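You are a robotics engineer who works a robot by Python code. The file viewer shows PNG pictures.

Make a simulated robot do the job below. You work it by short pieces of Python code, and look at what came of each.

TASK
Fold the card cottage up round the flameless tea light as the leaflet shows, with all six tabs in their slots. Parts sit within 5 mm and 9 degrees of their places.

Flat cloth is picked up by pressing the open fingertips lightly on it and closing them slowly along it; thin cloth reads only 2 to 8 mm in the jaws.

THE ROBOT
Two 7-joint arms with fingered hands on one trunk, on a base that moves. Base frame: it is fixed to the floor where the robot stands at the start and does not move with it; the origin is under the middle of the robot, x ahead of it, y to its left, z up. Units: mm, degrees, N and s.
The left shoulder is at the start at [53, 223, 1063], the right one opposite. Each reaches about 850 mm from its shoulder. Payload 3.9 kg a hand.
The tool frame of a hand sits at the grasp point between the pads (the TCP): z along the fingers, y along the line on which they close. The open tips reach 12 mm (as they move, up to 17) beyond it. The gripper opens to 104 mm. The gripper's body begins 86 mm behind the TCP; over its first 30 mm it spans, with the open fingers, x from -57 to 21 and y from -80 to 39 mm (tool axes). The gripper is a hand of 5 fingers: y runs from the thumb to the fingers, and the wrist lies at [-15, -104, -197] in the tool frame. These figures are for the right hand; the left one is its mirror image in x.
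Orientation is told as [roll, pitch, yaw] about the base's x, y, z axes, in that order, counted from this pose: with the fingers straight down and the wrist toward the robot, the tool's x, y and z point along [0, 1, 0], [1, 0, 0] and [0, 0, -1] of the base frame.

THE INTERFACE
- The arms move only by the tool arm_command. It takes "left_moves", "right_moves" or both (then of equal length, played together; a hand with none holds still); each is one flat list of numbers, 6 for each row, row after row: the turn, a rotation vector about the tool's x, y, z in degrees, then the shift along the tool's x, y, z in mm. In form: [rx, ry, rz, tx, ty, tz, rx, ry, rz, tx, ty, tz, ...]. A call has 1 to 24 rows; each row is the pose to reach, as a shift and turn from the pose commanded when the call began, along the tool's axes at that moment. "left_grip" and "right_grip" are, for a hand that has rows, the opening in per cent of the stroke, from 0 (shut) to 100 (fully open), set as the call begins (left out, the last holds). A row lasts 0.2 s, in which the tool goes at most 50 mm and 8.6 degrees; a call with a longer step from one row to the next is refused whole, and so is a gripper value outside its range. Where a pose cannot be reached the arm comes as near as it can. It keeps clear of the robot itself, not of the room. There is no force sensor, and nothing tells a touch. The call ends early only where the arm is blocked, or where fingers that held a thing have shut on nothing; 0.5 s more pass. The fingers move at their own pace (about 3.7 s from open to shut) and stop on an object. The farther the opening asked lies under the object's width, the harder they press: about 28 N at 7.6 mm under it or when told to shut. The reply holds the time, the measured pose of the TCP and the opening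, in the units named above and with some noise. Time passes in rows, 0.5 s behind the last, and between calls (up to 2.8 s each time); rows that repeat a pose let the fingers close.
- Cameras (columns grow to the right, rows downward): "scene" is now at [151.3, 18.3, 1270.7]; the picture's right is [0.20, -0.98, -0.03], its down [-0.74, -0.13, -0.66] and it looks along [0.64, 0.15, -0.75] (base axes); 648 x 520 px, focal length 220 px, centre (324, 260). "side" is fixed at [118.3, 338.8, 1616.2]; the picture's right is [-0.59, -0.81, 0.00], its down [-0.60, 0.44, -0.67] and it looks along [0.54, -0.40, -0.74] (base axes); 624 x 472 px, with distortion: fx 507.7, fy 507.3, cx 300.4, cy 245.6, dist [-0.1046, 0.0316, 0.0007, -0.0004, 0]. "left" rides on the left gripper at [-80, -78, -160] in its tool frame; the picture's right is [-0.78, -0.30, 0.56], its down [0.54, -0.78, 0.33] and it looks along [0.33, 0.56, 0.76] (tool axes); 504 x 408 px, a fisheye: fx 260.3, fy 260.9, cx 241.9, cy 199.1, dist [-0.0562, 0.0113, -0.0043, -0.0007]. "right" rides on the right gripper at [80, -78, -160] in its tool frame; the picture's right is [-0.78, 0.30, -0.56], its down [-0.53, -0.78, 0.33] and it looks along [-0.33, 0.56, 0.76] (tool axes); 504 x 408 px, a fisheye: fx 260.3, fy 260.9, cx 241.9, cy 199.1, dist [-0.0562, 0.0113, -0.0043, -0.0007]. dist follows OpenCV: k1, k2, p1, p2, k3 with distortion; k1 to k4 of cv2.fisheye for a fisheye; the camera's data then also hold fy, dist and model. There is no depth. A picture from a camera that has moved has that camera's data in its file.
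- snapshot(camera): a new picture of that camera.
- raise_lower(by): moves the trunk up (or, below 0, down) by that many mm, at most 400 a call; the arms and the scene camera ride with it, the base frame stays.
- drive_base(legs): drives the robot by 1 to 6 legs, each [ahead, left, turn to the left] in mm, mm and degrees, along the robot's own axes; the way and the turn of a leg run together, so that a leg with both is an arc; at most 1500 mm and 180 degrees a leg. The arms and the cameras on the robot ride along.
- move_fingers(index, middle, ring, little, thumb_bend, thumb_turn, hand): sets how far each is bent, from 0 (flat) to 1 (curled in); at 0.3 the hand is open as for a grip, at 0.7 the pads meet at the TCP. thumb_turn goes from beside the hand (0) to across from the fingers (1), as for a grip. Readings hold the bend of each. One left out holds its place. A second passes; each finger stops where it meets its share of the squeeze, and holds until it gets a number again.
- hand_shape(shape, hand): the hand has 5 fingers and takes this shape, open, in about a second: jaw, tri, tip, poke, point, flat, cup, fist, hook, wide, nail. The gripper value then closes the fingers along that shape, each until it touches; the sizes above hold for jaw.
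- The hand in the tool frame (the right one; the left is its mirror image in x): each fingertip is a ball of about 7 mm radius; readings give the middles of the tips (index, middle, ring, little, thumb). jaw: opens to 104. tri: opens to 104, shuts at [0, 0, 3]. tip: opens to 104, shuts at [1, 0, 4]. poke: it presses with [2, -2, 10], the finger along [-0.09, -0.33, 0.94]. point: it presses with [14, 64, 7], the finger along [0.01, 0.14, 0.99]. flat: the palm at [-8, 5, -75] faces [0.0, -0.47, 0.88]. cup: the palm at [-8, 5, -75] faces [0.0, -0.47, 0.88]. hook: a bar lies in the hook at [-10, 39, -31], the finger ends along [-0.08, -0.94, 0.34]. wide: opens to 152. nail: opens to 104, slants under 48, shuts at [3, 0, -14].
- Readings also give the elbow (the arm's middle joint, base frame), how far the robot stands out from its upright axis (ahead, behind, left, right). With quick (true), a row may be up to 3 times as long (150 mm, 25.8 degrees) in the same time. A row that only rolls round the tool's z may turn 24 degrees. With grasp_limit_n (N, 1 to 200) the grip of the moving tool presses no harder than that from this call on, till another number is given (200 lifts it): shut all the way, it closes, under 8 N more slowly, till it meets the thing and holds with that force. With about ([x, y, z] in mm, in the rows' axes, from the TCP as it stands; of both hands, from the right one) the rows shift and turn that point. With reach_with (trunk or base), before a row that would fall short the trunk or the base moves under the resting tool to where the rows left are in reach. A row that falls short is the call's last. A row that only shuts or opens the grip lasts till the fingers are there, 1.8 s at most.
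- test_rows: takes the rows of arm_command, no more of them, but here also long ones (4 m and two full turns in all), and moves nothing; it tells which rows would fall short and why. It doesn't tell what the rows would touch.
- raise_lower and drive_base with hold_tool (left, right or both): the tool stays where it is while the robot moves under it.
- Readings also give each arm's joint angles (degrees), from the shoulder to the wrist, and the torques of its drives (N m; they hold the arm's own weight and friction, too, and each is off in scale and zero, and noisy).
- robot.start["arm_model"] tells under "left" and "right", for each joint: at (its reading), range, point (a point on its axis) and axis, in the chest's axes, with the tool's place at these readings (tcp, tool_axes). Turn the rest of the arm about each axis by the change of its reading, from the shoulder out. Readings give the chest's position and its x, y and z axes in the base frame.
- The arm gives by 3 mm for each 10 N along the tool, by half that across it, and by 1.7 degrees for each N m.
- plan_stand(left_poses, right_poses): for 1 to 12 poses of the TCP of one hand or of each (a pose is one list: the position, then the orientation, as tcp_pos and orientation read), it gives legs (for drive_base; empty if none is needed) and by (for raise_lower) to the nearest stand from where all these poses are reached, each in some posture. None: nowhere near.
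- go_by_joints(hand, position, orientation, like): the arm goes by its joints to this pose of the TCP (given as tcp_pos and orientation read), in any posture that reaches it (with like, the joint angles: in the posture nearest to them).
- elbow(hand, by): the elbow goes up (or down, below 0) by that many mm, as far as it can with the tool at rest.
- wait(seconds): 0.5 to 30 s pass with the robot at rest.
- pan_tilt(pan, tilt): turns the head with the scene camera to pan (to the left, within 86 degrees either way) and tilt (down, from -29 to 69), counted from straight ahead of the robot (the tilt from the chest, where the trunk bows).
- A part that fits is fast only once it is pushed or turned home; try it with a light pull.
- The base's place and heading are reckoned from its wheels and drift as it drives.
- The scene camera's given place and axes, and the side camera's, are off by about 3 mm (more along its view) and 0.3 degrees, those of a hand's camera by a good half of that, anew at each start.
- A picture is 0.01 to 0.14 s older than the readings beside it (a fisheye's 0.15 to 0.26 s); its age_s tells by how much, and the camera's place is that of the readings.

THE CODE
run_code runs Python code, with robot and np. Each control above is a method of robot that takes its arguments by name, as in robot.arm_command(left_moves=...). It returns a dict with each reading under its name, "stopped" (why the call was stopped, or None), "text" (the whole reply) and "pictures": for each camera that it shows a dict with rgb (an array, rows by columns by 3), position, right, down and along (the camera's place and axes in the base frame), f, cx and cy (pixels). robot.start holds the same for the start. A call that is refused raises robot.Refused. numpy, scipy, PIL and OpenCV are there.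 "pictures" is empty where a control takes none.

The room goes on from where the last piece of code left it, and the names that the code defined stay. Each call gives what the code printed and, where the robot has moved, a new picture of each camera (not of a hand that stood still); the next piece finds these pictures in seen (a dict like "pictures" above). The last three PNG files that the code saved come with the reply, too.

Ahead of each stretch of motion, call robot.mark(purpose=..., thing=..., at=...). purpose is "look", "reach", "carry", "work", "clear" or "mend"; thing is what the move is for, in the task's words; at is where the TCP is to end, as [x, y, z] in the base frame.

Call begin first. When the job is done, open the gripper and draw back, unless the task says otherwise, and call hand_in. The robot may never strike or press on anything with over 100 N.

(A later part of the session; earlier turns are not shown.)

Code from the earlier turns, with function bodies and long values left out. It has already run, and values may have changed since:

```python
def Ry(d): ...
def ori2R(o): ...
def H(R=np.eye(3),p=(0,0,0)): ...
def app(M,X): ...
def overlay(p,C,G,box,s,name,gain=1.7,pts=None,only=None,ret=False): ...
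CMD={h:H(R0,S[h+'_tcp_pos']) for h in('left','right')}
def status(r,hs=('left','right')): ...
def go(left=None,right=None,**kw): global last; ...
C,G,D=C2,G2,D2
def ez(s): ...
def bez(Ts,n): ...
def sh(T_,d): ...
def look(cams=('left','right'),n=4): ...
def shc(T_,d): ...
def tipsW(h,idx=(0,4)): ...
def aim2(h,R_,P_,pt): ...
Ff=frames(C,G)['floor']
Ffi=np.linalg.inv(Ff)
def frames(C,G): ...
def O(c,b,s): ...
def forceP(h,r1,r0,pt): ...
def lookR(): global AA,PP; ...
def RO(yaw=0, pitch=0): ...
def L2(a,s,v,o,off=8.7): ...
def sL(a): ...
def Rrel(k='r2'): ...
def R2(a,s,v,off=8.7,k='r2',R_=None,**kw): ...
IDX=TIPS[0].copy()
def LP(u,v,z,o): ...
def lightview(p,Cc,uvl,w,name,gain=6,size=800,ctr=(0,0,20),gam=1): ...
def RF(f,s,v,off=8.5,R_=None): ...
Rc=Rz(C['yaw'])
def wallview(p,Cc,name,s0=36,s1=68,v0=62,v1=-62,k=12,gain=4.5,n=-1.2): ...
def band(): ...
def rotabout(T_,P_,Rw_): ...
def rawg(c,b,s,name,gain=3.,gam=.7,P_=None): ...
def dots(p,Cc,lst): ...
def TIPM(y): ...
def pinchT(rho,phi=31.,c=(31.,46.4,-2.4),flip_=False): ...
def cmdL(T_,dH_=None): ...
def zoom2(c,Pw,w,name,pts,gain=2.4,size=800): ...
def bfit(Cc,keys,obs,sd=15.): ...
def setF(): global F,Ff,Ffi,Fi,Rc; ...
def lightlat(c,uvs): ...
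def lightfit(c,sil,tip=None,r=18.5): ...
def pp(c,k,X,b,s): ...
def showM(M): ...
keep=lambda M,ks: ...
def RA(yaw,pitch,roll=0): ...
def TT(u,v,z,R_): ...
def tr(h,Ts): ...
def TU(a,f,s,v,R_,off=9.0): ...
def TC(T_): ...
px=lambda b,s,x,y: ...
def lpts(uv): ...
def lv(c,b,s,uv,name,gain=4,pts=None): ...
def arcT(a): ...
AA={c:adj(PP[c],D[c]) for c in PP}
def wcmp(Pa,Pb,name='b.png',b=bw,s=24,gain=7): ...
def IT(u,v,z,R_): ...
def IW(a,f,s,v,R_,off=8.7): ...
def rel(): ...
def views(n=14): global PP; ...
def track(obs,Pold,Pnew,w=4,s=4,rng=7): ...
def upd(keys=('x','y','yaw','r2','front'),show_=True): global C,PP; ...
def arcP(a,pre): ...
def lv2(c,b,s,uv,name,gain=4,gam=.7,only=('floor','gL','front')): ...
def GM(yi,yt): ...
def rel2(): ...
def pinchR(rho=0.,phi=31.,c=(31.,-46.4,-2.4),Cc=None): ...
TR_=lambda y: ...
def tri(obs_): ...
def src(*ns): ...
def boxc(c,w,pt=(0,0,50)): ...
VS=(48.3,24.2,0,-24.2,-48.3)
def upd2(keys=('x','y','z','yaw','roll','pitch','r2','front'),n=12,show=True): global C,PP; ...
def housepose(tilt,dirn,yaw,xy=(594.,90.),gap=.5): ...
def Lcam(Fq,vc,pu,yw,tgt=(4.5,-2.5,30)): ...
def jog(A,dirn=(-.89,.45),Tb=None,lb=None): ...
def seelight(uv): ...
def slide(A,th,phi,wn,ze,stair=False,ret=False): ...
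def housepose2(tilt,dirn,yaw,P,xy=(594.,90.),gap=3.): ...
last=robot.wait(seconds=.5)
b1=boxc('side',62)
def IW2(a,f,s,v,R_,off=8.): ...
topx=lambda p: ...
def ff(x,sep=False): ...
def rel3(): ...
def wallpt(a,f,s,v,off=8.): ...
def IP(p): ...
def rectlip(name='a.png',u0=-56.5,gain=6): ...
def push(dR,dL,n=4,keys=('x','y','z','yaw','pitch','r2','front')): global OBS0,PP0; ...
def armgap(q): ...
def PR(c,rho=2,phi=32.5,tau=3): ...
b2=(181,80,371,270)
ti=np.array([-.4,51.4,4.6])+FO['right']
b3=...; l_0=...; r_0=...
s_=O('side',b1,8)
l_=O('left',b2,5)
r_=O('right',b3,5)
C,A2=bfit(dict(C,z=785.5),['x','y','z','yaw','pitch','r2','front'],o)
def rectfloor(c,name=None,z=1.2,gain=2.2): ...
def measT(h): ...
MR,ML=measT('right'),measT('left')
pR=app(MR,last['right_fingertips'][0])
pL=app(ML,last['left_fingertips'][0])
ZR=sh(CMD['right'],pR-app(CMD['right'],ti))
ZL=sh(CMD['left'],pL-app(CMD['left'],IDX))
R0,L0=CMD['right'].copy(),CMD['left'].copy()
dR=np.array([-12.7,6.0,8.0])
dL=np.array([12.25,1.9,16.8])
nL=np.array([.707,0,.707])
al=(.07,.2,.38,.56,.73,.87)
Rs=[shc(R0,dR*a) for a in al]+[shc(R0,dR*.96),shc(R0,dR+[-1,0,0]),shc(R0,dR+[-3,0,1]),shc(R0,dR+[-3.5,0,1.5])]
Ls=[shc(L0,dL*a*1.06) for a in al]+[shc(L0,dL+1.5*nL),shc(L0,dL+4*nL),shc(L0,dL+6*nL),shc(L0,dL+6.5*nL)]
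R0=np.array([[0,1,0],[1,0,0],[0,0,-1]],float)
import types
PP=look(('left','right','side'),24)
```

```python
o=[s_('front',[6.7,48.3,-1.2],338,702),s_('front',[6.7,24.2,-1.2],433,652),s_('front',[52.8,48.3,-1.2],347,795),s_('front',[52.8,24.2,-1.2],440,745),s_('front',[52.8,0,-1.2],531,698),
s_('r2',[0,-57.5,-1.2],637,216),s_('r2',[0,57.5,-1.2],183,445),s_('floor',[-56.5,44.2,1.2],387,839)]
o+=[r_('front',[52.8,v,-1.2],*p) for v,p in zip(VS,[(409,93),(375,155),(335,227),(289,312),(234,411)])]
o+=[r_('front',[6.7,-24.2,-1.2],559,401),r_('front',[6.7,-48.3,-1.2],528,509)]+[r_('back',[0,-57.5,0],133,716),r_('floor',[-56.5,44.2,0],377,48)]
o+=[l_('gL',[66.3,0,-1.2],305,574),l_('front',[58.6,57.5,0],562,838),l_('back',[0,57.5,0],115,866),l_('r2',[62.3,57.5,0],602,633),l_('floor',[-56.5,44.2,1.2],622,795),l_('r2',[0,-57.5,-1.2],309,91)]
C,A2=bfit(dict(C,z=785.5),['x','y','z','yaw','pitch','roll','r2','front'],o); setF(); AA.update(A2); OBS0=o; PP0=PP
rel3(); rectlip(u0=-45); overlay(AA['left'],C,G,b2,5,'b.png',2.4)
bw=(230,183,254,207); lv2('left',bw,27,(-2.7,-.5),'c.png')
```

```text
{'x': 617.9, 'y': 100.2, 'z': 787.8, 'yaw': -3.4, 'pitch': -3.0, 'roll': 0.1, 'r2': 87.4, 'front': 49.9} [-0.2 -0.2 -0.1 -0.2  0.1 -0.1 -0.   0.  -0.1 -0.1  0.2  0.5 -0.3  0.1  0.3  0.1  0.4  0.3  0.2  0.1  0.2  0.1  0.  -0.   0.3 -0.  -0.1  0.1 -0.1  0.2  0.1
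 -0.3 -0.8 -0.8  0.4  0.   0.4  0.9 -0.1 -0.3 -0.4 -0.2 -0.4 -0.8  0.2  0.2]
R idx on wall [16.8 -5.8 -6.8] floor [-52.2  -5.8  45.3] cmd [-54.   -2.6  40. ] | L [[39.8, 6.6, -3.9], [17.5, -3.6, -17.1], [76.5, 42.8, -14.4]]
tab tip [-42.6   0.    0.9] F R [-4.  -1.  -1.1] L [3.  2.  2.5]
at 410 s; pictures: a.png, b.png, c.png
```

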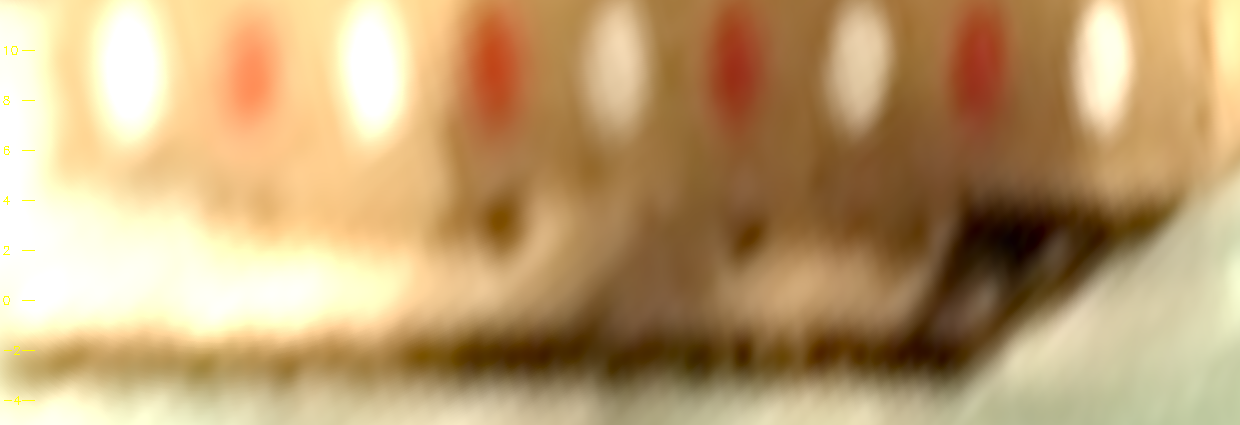

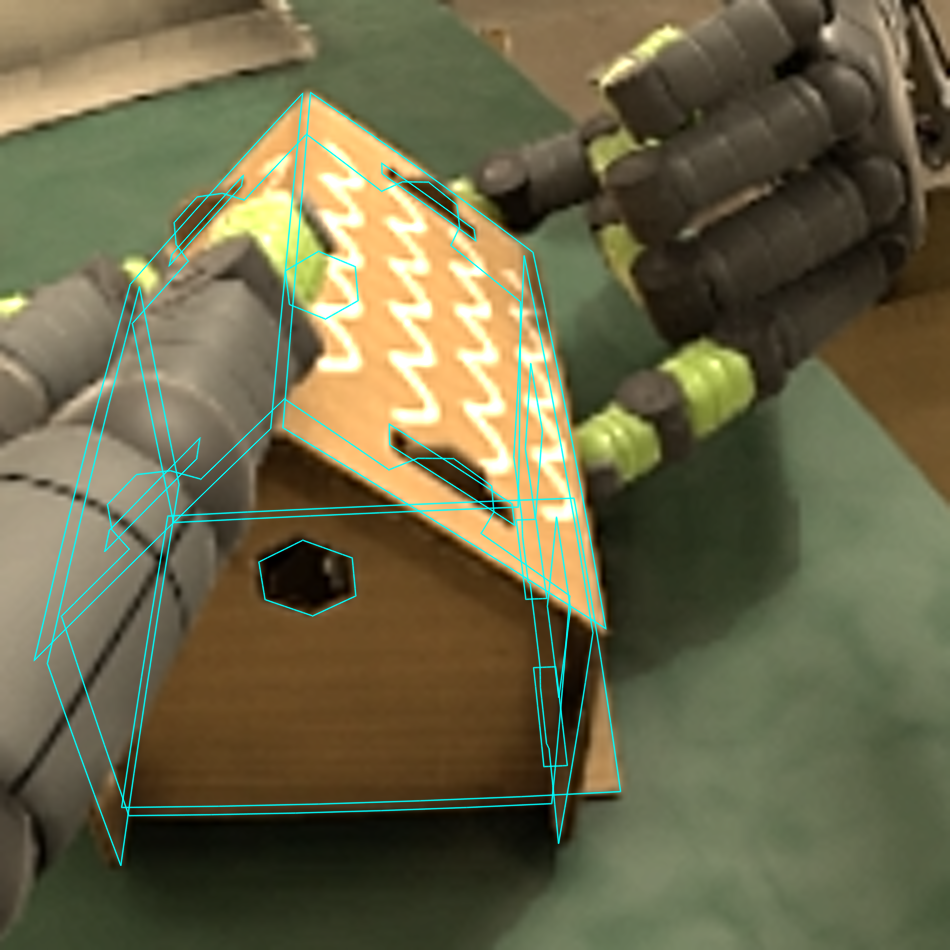

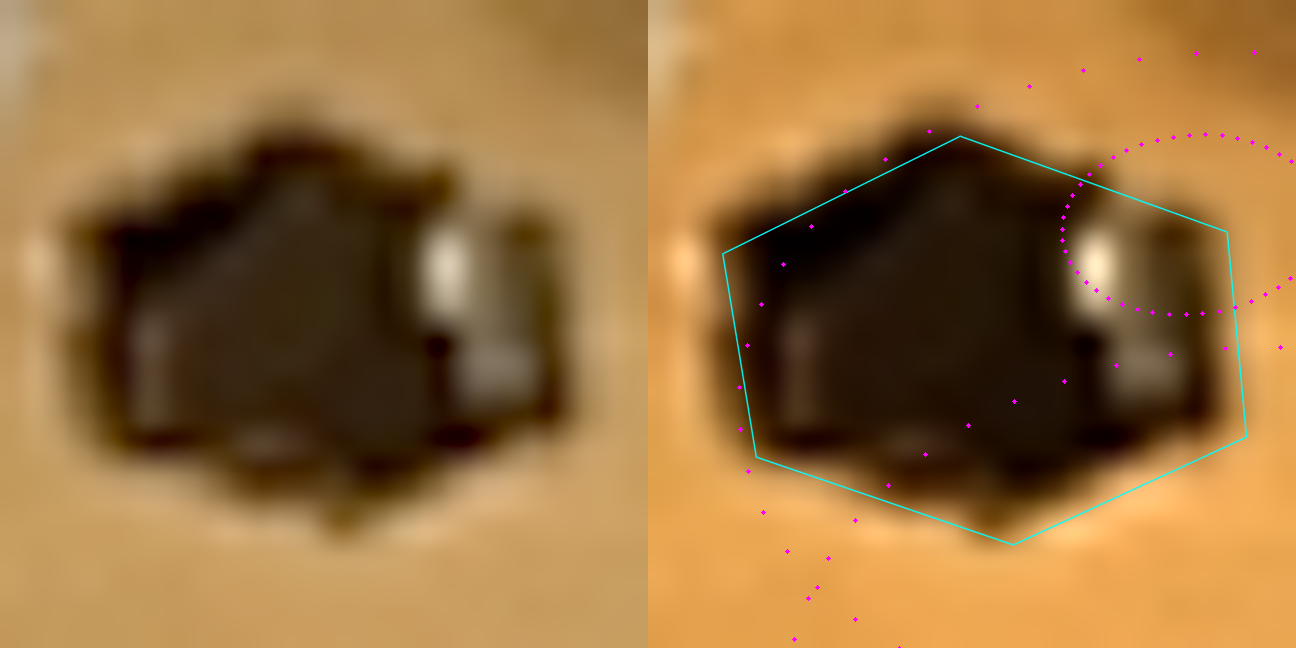

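```python
Ra,La=CMD['right'].copy(),CMD['left'].copy()
Ls=[shc(La,d) for d in ((1.5,0,-.5),(4,0,-1.2),(7,0,-1.5),(10,0,-1),(13,0,0),(15,0,1),(16,0,1.5))]
Rs=[shc(Ra,d) for d in ((0,0,0),(0,0,0),(0,0,0),(-.5,0,0),(-1.5,.5,.5),(-2.5,1,1),(-3,1,1))]
go(left=Ls,right=Rs)
upd2(('x','y','z','yaw','pitch','r2','front'),n=24,show=False); rel3()
rawg('side',b1,8,'a.png',gain=1.7,gam=.8); rawg('left',b2,5,'b.png',gain=2.4,gam=.7); rawg('right',b3,5,'c.png',gain=3,gam=.7)
```

```text
t 411.8 stopped None
left tcp [632.0, 188.5, 838.5] [-30.1, -11.2, -75.5] err [-0.9  -1.93  2.16 -0.22  0.04 -0.04] open 95.8
   q [67.9, 54.2, -56.6, 77.9, 126.3, -83.1, -44.5] tau [15.91, 4.79, 6.2, 1.95, 1.01, 0.24, -0.09]
   bend [0.01, 0.01, 0.0, 0.0, 0.71, 0.0] tips [[-12.8, 96.0, -25.5], [9.8, 105.5, -20.1], [33.1, 97.9, -24.4], [54.6, 74.8, -36.5], [-39.7, 55.9, -47.3]]
right tcp [569.8, 54.1, 830.8] [-68.2, -0.2, 102.9] err [ 2.01  0.24  0.79  0.24 -0.15 -0.07] open 90.8
   q [101.8, 19.3, -124.5, 125.1, -21.0, -47.5, 37.2] tau [10.75, -0.3, 5.35, 0.83, -0.81, -0.25, 0.19]
   bend [0.35, 0.93, 0.95, 0.96, 0.35, 0.98] tips [[0.2, 51.4, 4.3], [-9.2, -5.1, -46.8], [-24.8, -7.0, -55.7], [-36.3, -8.0, -62.5], [0.2, -51.9, 3.1]]
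16 pts, max 0.9 {'x': 619.4, 'y': 99.0, 'z': 782.7, 'yaw': -3.5, 'pitch': -0.6, 'r2': 87.4, 'front': 49.2}
R idx on wall [ 15.    0.9 -13.5] floor [-59.1   0.9  47. ] cmd [-60.1  -0.6  43.9] | L [[46.0, 4.9, -16.2], [22.1, -1.9, -20.1], [81.0, 44.6, -15.4]]
tab tip [-43.2   0.    0.9] F R [-1.4 -1.7  0.7] L [-0.4  1.   0.6]
at 412 s; pictures: scene, left, side, a.png, b.png, c.png
```

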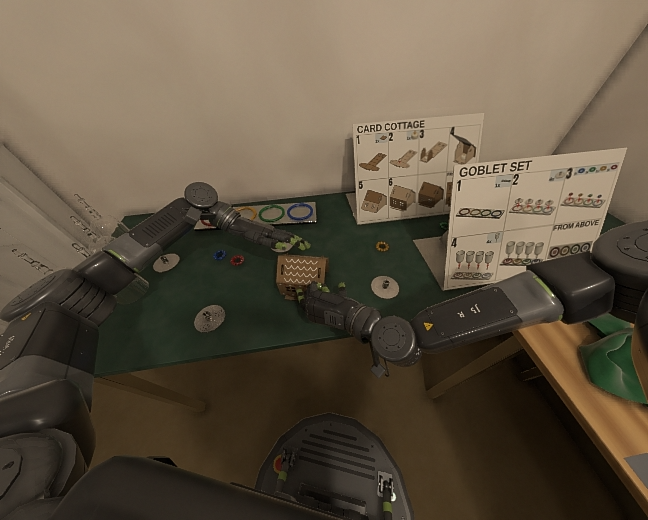

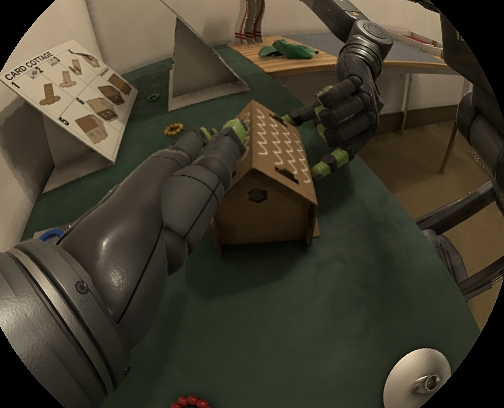

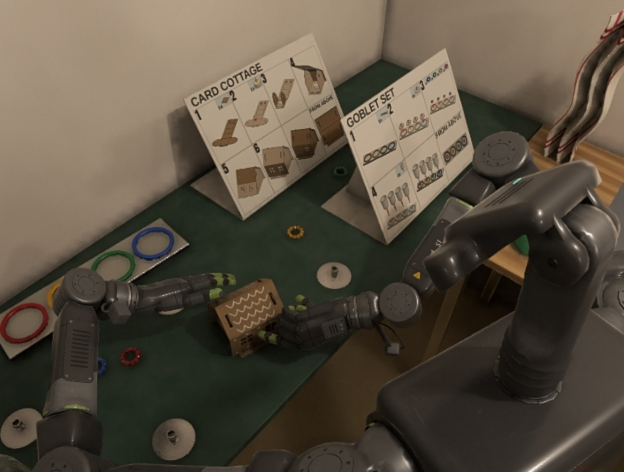

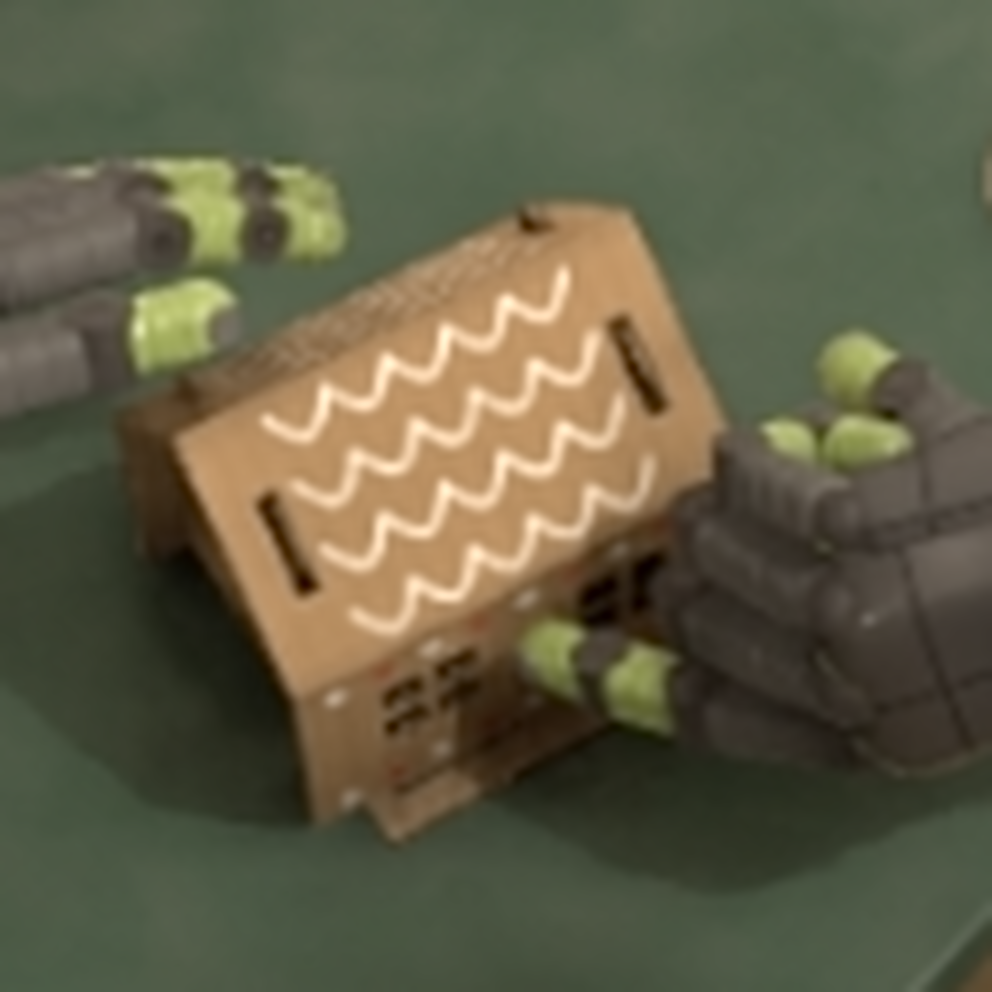

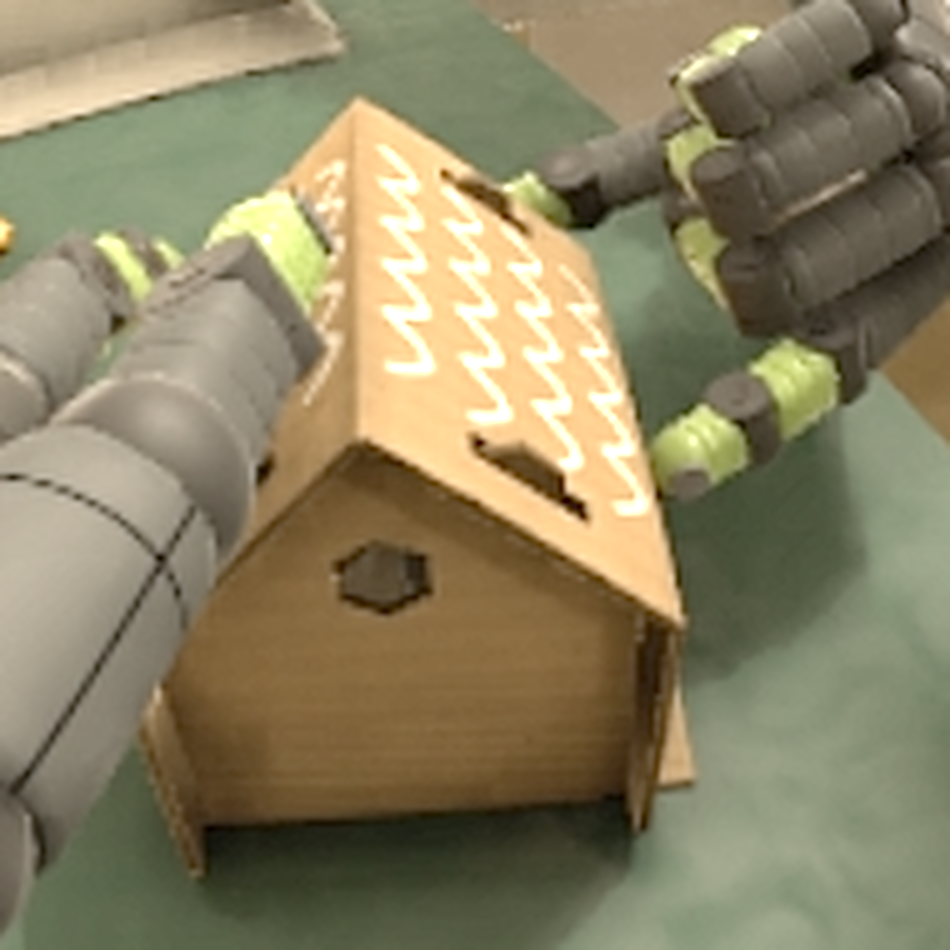

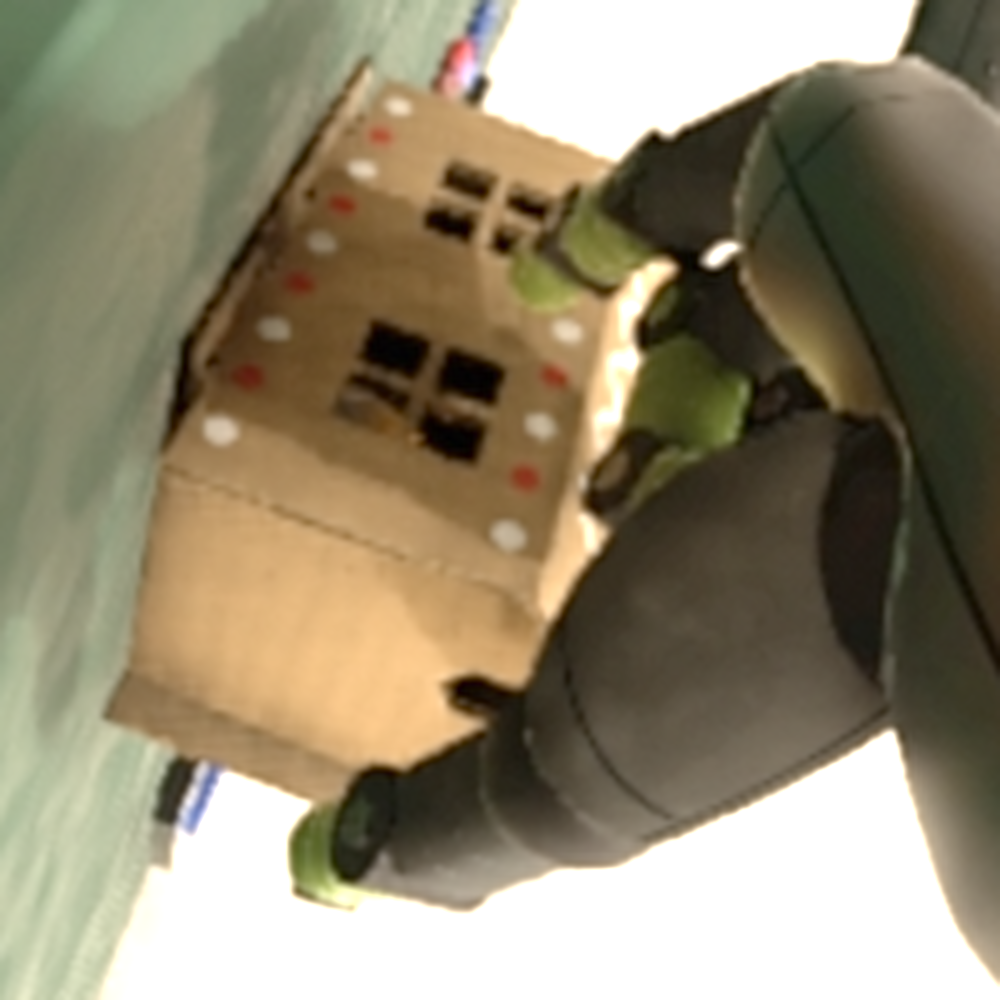

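```python
PP=look(('left','right','side'),50)
o=[s_('front',[6.7,48.3,-1.2],336,696),s_('front',[6.7,24.2,-1.2],432,647),s_('front',[6.7,0,-1.2],526,598),s_('front',[52.8,48.3,-1.2],350,796),s_('front',[52.8,24.2,-1.2],441,749),
s_('r2',[0,-57.5,-1.2],629,209),s_('r2',[0,57.5,-1.2],176,437),s_('floor',[-56.5,44.2,1.2],391,841)]
o+=[r_('front',[52.8,v,-1.2],*p) for v,p in zip(VS,[(397,105),(362,168),(321,241),(274,328),(220,431)])]
o+=[r_('front',[6.7,0,-1.2],567,330),r_('front',[6.7,-24.2,-1.2],540,425),r_('front',[6.7,-48.3,-1.2],508,535)]+[r_('back',[0,-57.5,0],105,716),r_('floor',[-56.5,44.2,0],367,60)]
o+=[l_('gL',[66.3,0,-1.2],383,577),l_('front',[58.6,57.5,0],639,830),l_('back',[0,57.5,0],198,877),l_('r2',[62.3,57.5,0],679,624),l_('floor',[-56.5,44.2,1.2],695,780),l_('r2',[0,-57.5,-1.2],359,97),l_('r2',[0,57.5,0],360,441)]
C,A2=bfit(dict(C,z=785.57,pitch=0.,roll=0.),['x','y','yaw','r2','front'],o); setF(); AA.update(A2); OBS0=o; PP0=PP
rel3(); rectlip(u0=-45); overlay(AA['left'],C,G,b2,5,'b.png',2.4)
bw=(245,183,269,207); lv2('left',bw,27,(-2.7,-.5),'c.png')
```

```text
{'x': 616.5, 'y': 100.1, 'yaw': -3.2, 'r2': 87.4, 'front': 50.2} [-0.2 -0.1 -0.2 -0.3 -0.2 -0.4  0.1 -0.   0.2 -0.3  0.   0.5 -0.3  0.2  0.3  0.2  0.2  0.3  0.2  0.2  0.2  0.3  0.1  0.2  0.2 -0.3 -0.1  0.3 -0.1  0.2 -0.
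  0.1  0.  -0.4 -0.8 -1.2  0.6  0.2  0.5  0.6  0.1 -0.7 -0.4 -0.   0.  -0.1 -0.1  0.2 -0.4 -0.2]
R idx on wall [ 14.9   0.9 -13.4] floor [-58.8   0.9  46.9] cmd [-57.6  -1.3  40.3] | L [[37.3, 3.8, -24.6], [13.5, -2.9, -28.9], [72.2, 43.7, -23.4]]
tab tip [-42.2   0.    0.9] F R [-1.4 -1.7  0.7] L [-0.4  1.   0.6]
at 412 s; pictures: a.png, b.png, c.png
```

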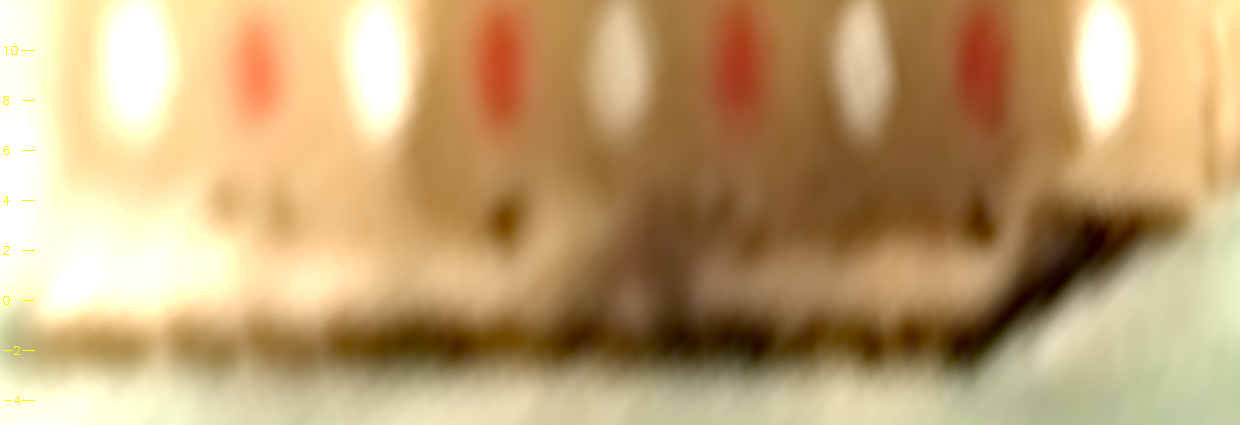

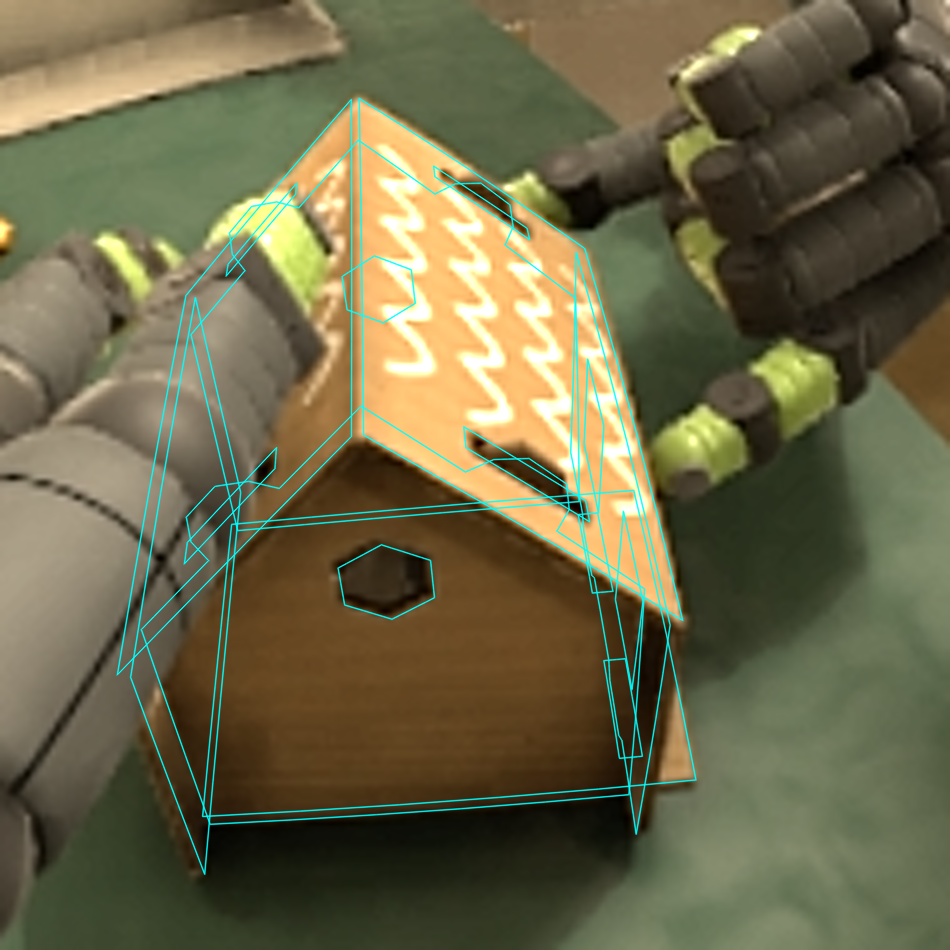

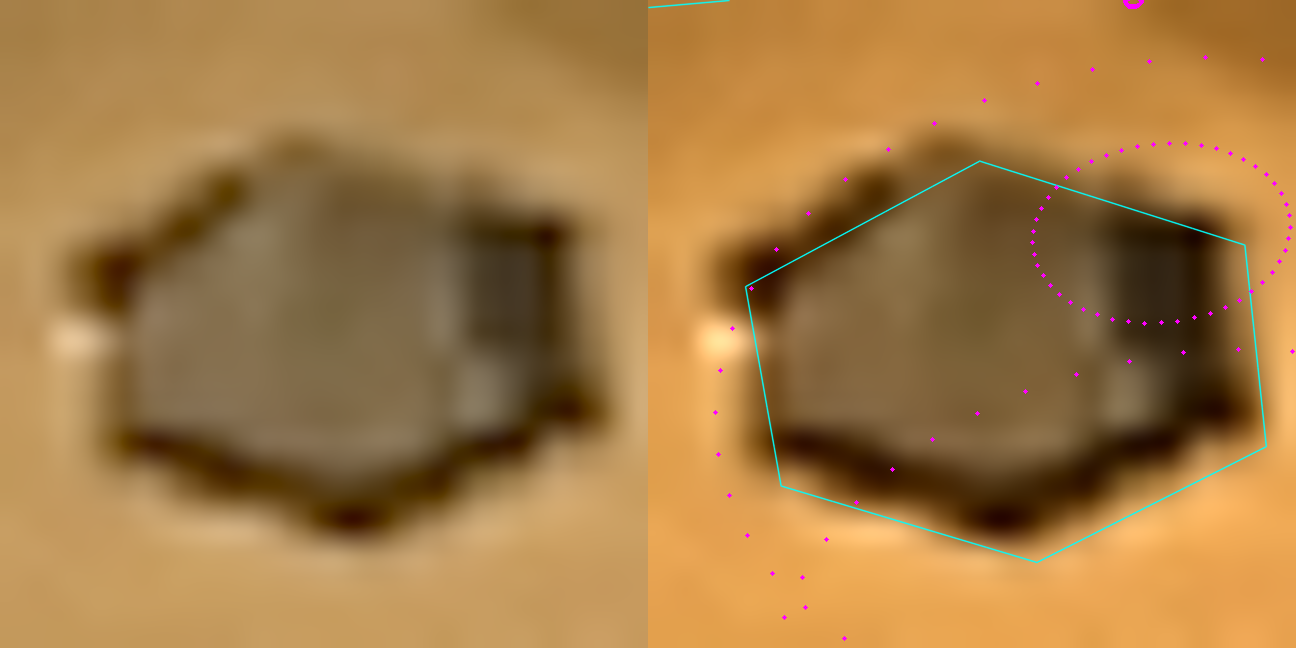

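```python
Fr=frames(C,G); Ra,La=CMD['right'].copy(),CMD['left'].copy()
ti2=np.array([.5,50.5,4.])
pRn=tipsW('right',(0,))[0]
print('aim2 check R',(aim2('right',Ra[:3,:3],pRn,np.array(last['right_fingertips'][0]))-measT('right'))[:3,3].round(1))
pLn=tipsW('left',(0,))[0]
print('aim2 check L',(aim2('left',La[:3,:3],pLn,np.array(last['left_fingertips'][0]))-measT('left'))[:3,3].round(1))
R_hov=Rc@Ry(20)@Rc.T@Ra[:3,:3]; print(R_hov.round(2))
print(app(Ffi@Fr['r2'],[48,3,-11]).round(1),(Rc.T@Fr['r2'][:3,2]).round(3),(Rc.T@Fr['r1'][:3,2]).round(3))
```

```text
aim2 check R [-2.7 -1.2  0.2]
aim2 check L [ 0.8  1.2 -2.4]
[[-0.66 -0.21  0.72]
 [-0.07  0.97  0.22]
 [-0.75  0.1  -0.66]]
[-42.8   3.   80.1] [ 0.67 -0.   -0.74] [-0.71  0.   -0.7 ]
at 412 s; pictures: none, as the robot has not moved
```

```python
def RT_(R_,p): return sh(aim2('right',R_,app(Ff,p),ti2),(2.2,1,0))
pts=np.array([(-58.8,.9,46.9),(-63,2,80),(-42.8,3,80.1)])
Rs=[]
for s in ez(np.arange(1,6)/5):
    p=(1-s)**2*pts[0]+2*s*(1-s)*pts[1]+s*s*pts[2]; Rs.append(RT_(Rc@Ry(20*s)@Rc.T@Ra[:3,:3],p))
Lh=sh(aim2('left',La[:3,:3],app(Fr['r1'],[35,4,-10.5]),IDX),(-.8,-1.2,2.4))
Ls=bez([La,Lh],5)
Rh=Rs[-1]; nR=np.array([.67,0,-.74])
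for c_,a in ((2,0),(4,0),(4.5,.12),(4.5,.3),(4.5,.55),(4.5,.8),(4.5,.95),(4.5,1),(4.5,1)):
    Rs.append(shc(Rh,nR*c_+a*(nR*19+[0,-8,0]))); Ls.append(shc(Lh,-nL*c_+a*np.array([-12,-2,-18.])))
print(tr('right',Rs),tr('left',Ls))
robot.mark(purpose='work',thing='press roof 2 and the front wall home',at=Rs[-1][:3,3].round(1).tolist())
go(left=Ls,right=Rs)
PP=look(('left','right','side'),24)
print('F R',forceP('right',last,r_0,ti)[0],'L',forceP('left',last,l_0,IDX)[0])
rawg('side',b1,8,'a.png',gain=1.7,gam=.8); rawg('left',b2,5,'b.png',gain=2.4,gam=.7); b4=(100,120,300,320); rawg('right',b4,5,'c.png',gain=3,gam=.7)
```

```text
every row is in reach
right fingertips at the last pose, as now bent (base frame): [[594.0, 97.0, 846.0], [574.0, 33.0, 881.0], [579.0, 29.0, 899.0], [582.0, 28.0, 911.0], [614.0, -3.0, 837.0]] every row is in reach
left fingertips at the last pose, as now bent (base frame): [[632.0, 100.0, 857.0], [651.0, 92.0, 844.0], [671.0, 104.0, 834.0], [690.0, 132.0, 829.0], [608.0, 141.0, 881.0]]
t 415.0 stopped None
left tcp [612.3, 183.1, 818.2] [-30.4, -13.2, -73.6] err [ 3.31 -4.45 10.32 -2.22 -0.21  1.79] open 0.2
   q [62.3, 57.1, -55.3, 82.7, 127.7, -77.9, -46.0] tau [8.69, 5.26, 0.72, 3.8, -1.01, -2.6, -0.45]
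   bend [0.0, 0.0, 0.0, 0.0, 0.71, 0.0] tips [[-11.3, 101.2, -30.9], [10.9, 108.0, -21.7], [33.1, 97.9, -24.4], [54.6, 74.8, -36.5], [-39.7, 55.9, -47.3]]
right tcp [594.4, 50.6, 851.2] [-49.1, -7.1, 103.5] err [-6.45  3.39  7.9   1.69  0.    1.42] open 89.8
   q [111.8, 22.4, -120.9, 117.2, -0.6, -20.8, 44.0] tau [7.8, 2.67, -0.26, -4.65, 0.28, -2.08, -0.07]
   bend [0.32, 0.93, 0.95, 0.96, 0.35, 0.98] tips [[-0.8, 57.1, 1.0], [-9.2, -5.1, -46.8], [-24.8, -7.0, -55.7], [-36.3, -8.0, -62.5], [0.2, -51.9, 3.1]]
F R [-10.5   0.   13.5] L [ 8.9  0.6 10.4]
at 415 s; pictures: scene, right, left, side, a.png, b.png, c.png
```

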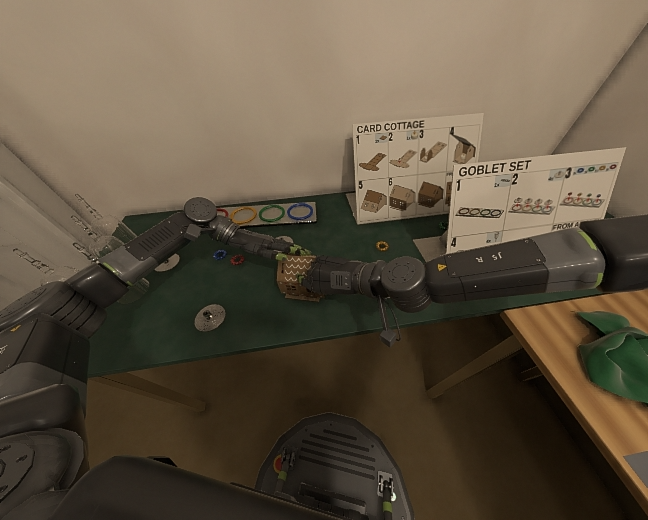

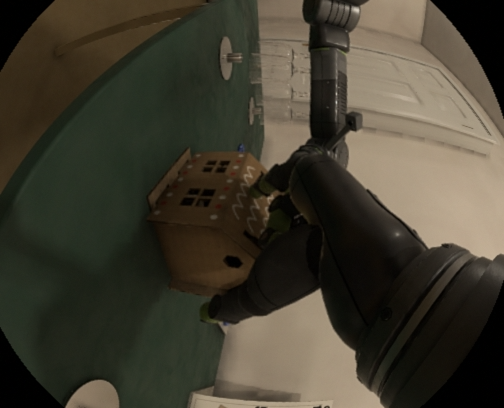

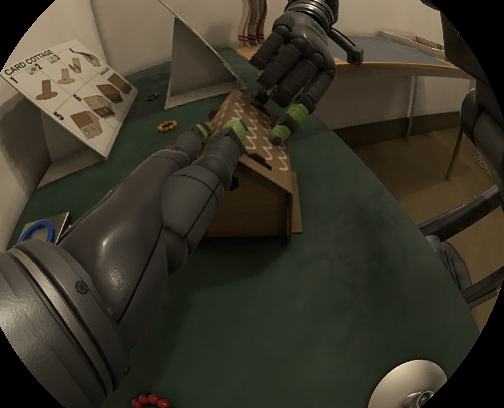

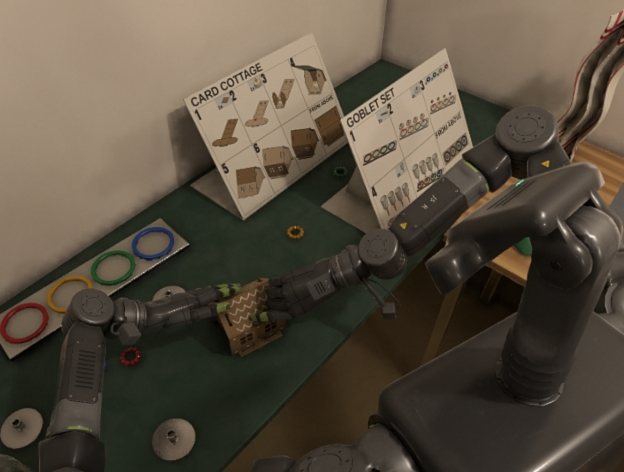

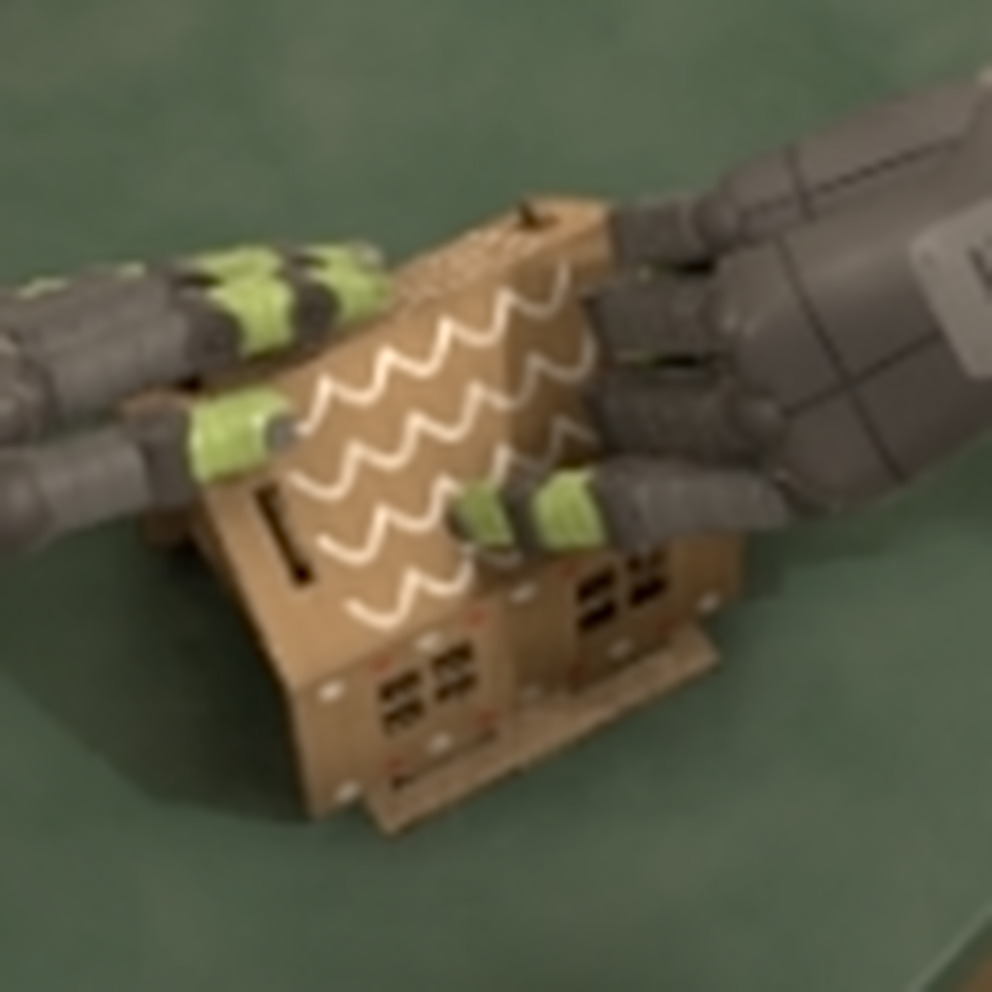

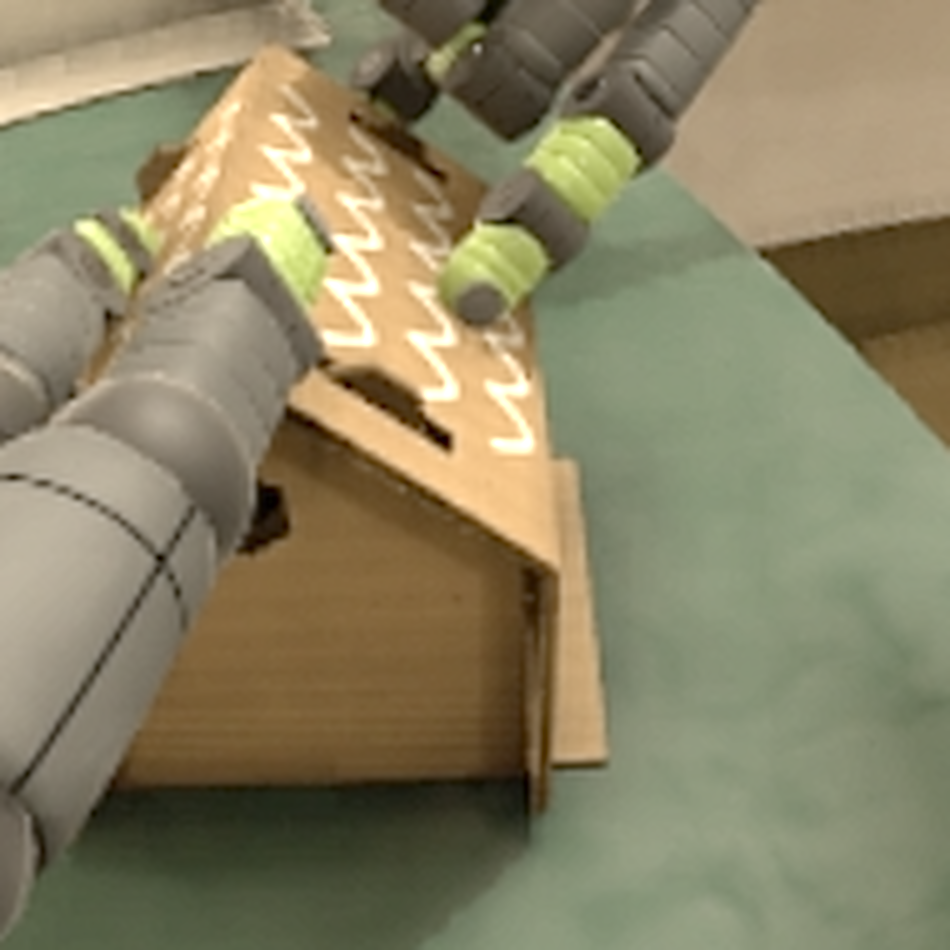

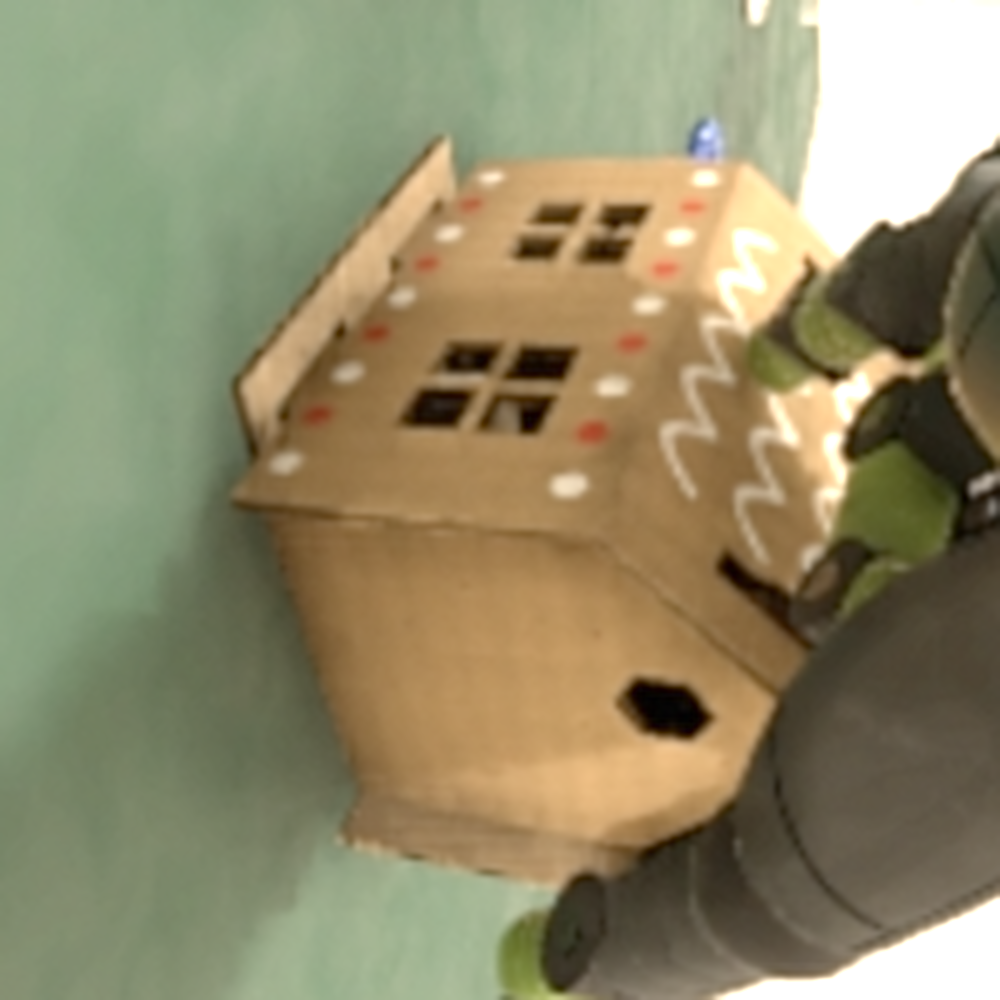

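```python
PP=look(('left','right','side'),50)
q_=O('right',b4,5)
o=[s_('front',[6.7,48.3,-1.2],331,690),s_('front',[6.7,24.2,-1.2],427,641),s_('front',[6.7,0,-1.2],523,593)]+[s_('front',[52.8,v,-1.2],*p) for v,p in zip(VS,[(347,790),(439,742),(530,695),(622,649),(709,603)])]
o+=[s_('floor',[-56.5,44.2,1.2],388,834),s_('floor',[-56.5,-44.2,1.2],722,659)]
o+=[q_('front',[52.8,v,-1.2],*p) for v,p in zip(VS,[(489,177),(449,233),(401,296),(347,372),(285,462)])]
o+=[q_('front',[6.7,v,-1.2],*p) for v,p in zip(VS,[(705,178),(679,236),(648,304),(612,385),(568,485)])]+[q_('back',[0,-57.5,0],335,843),q_('floor',[-56.5,44.2,1.2],449,133),q_('floor',[-56.5,-44.2,1.2],239,382),q_('gR',[66.3,0,-1.2],664,709)]
o+=[l_('front',[58.6,57.5,0],539,810),l_('r2',[62.3,57.5,0],552,570),l_('floor',[-56.5,44.2,1.2],609,760),l_('floor',[-56.5,-44.2,1.2],578,461),l_('r2',[0,-57.5,-1.2],273,43)]
C,A2=bfit(dict(C,z=785.57,pitch=0.,roll=0.),['x','y','yaw','r2','front'],o); setF(); AA.update(A2); OBS0=o; PP0=PP
rel3(); print(app(np.linalg.inv(frames(C,G)['r2']),tipsW('right',(0,))).round(1))
rawg('right',(138,140,212,232),12,'c.png',gain=3.5,gam=.7); overlay(AA['right'],C,G,(138,140,212,232),12,'b.png',3.5,only=('floor','front')); vs,us,im=rectfloor('right','a.png',gain=3.5)
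```

```text
{'x': 617.6, 'y': 99.1, 'yaw': -4.1, 'r2': 87.8, 'front': 49.8} [-0.1 -0.2 -0.  -0.2 -0.1 -0.2 -0.  -0.1  0.1 -0.1  0.1 -0.1 -0.2 -0.2 -0.  -0.2  0.2  0.3 -0.2  0.5  0.3  0.1  0.1 -0.2  0.1  0.1 -0.1  0.  -0.2 -0.1  0.3
  0.5  0.3  0.3  0.3  0.3  0.1  0.5  0.2  0.2  0.5 -0.7 -1.5  0.2 -0.9 -0.7  0.5 -0.7  0.4  0.4 -0.2 -0.3 -0.1 -0.3 -0.4  0.2  0.5 -0.1]
R idx on wall [-14.2   4.3   7.9] floor [-38.5   4.3  76.6] cmd [-26.   -5.6  57.8] | L [[37.6, 0.5, -7.1], [13.2, -4.8, -7.3], [73.2, 42.2, 3.8]]
tab tip [-42.1  -0.    0.7] F R [-10.5  -0.1  13.5] L [ 8.8  0.7 10.4]
[[47.1  4.3 -5.7]]
at 415 s; pictures: c.png, b.png, a.png
```

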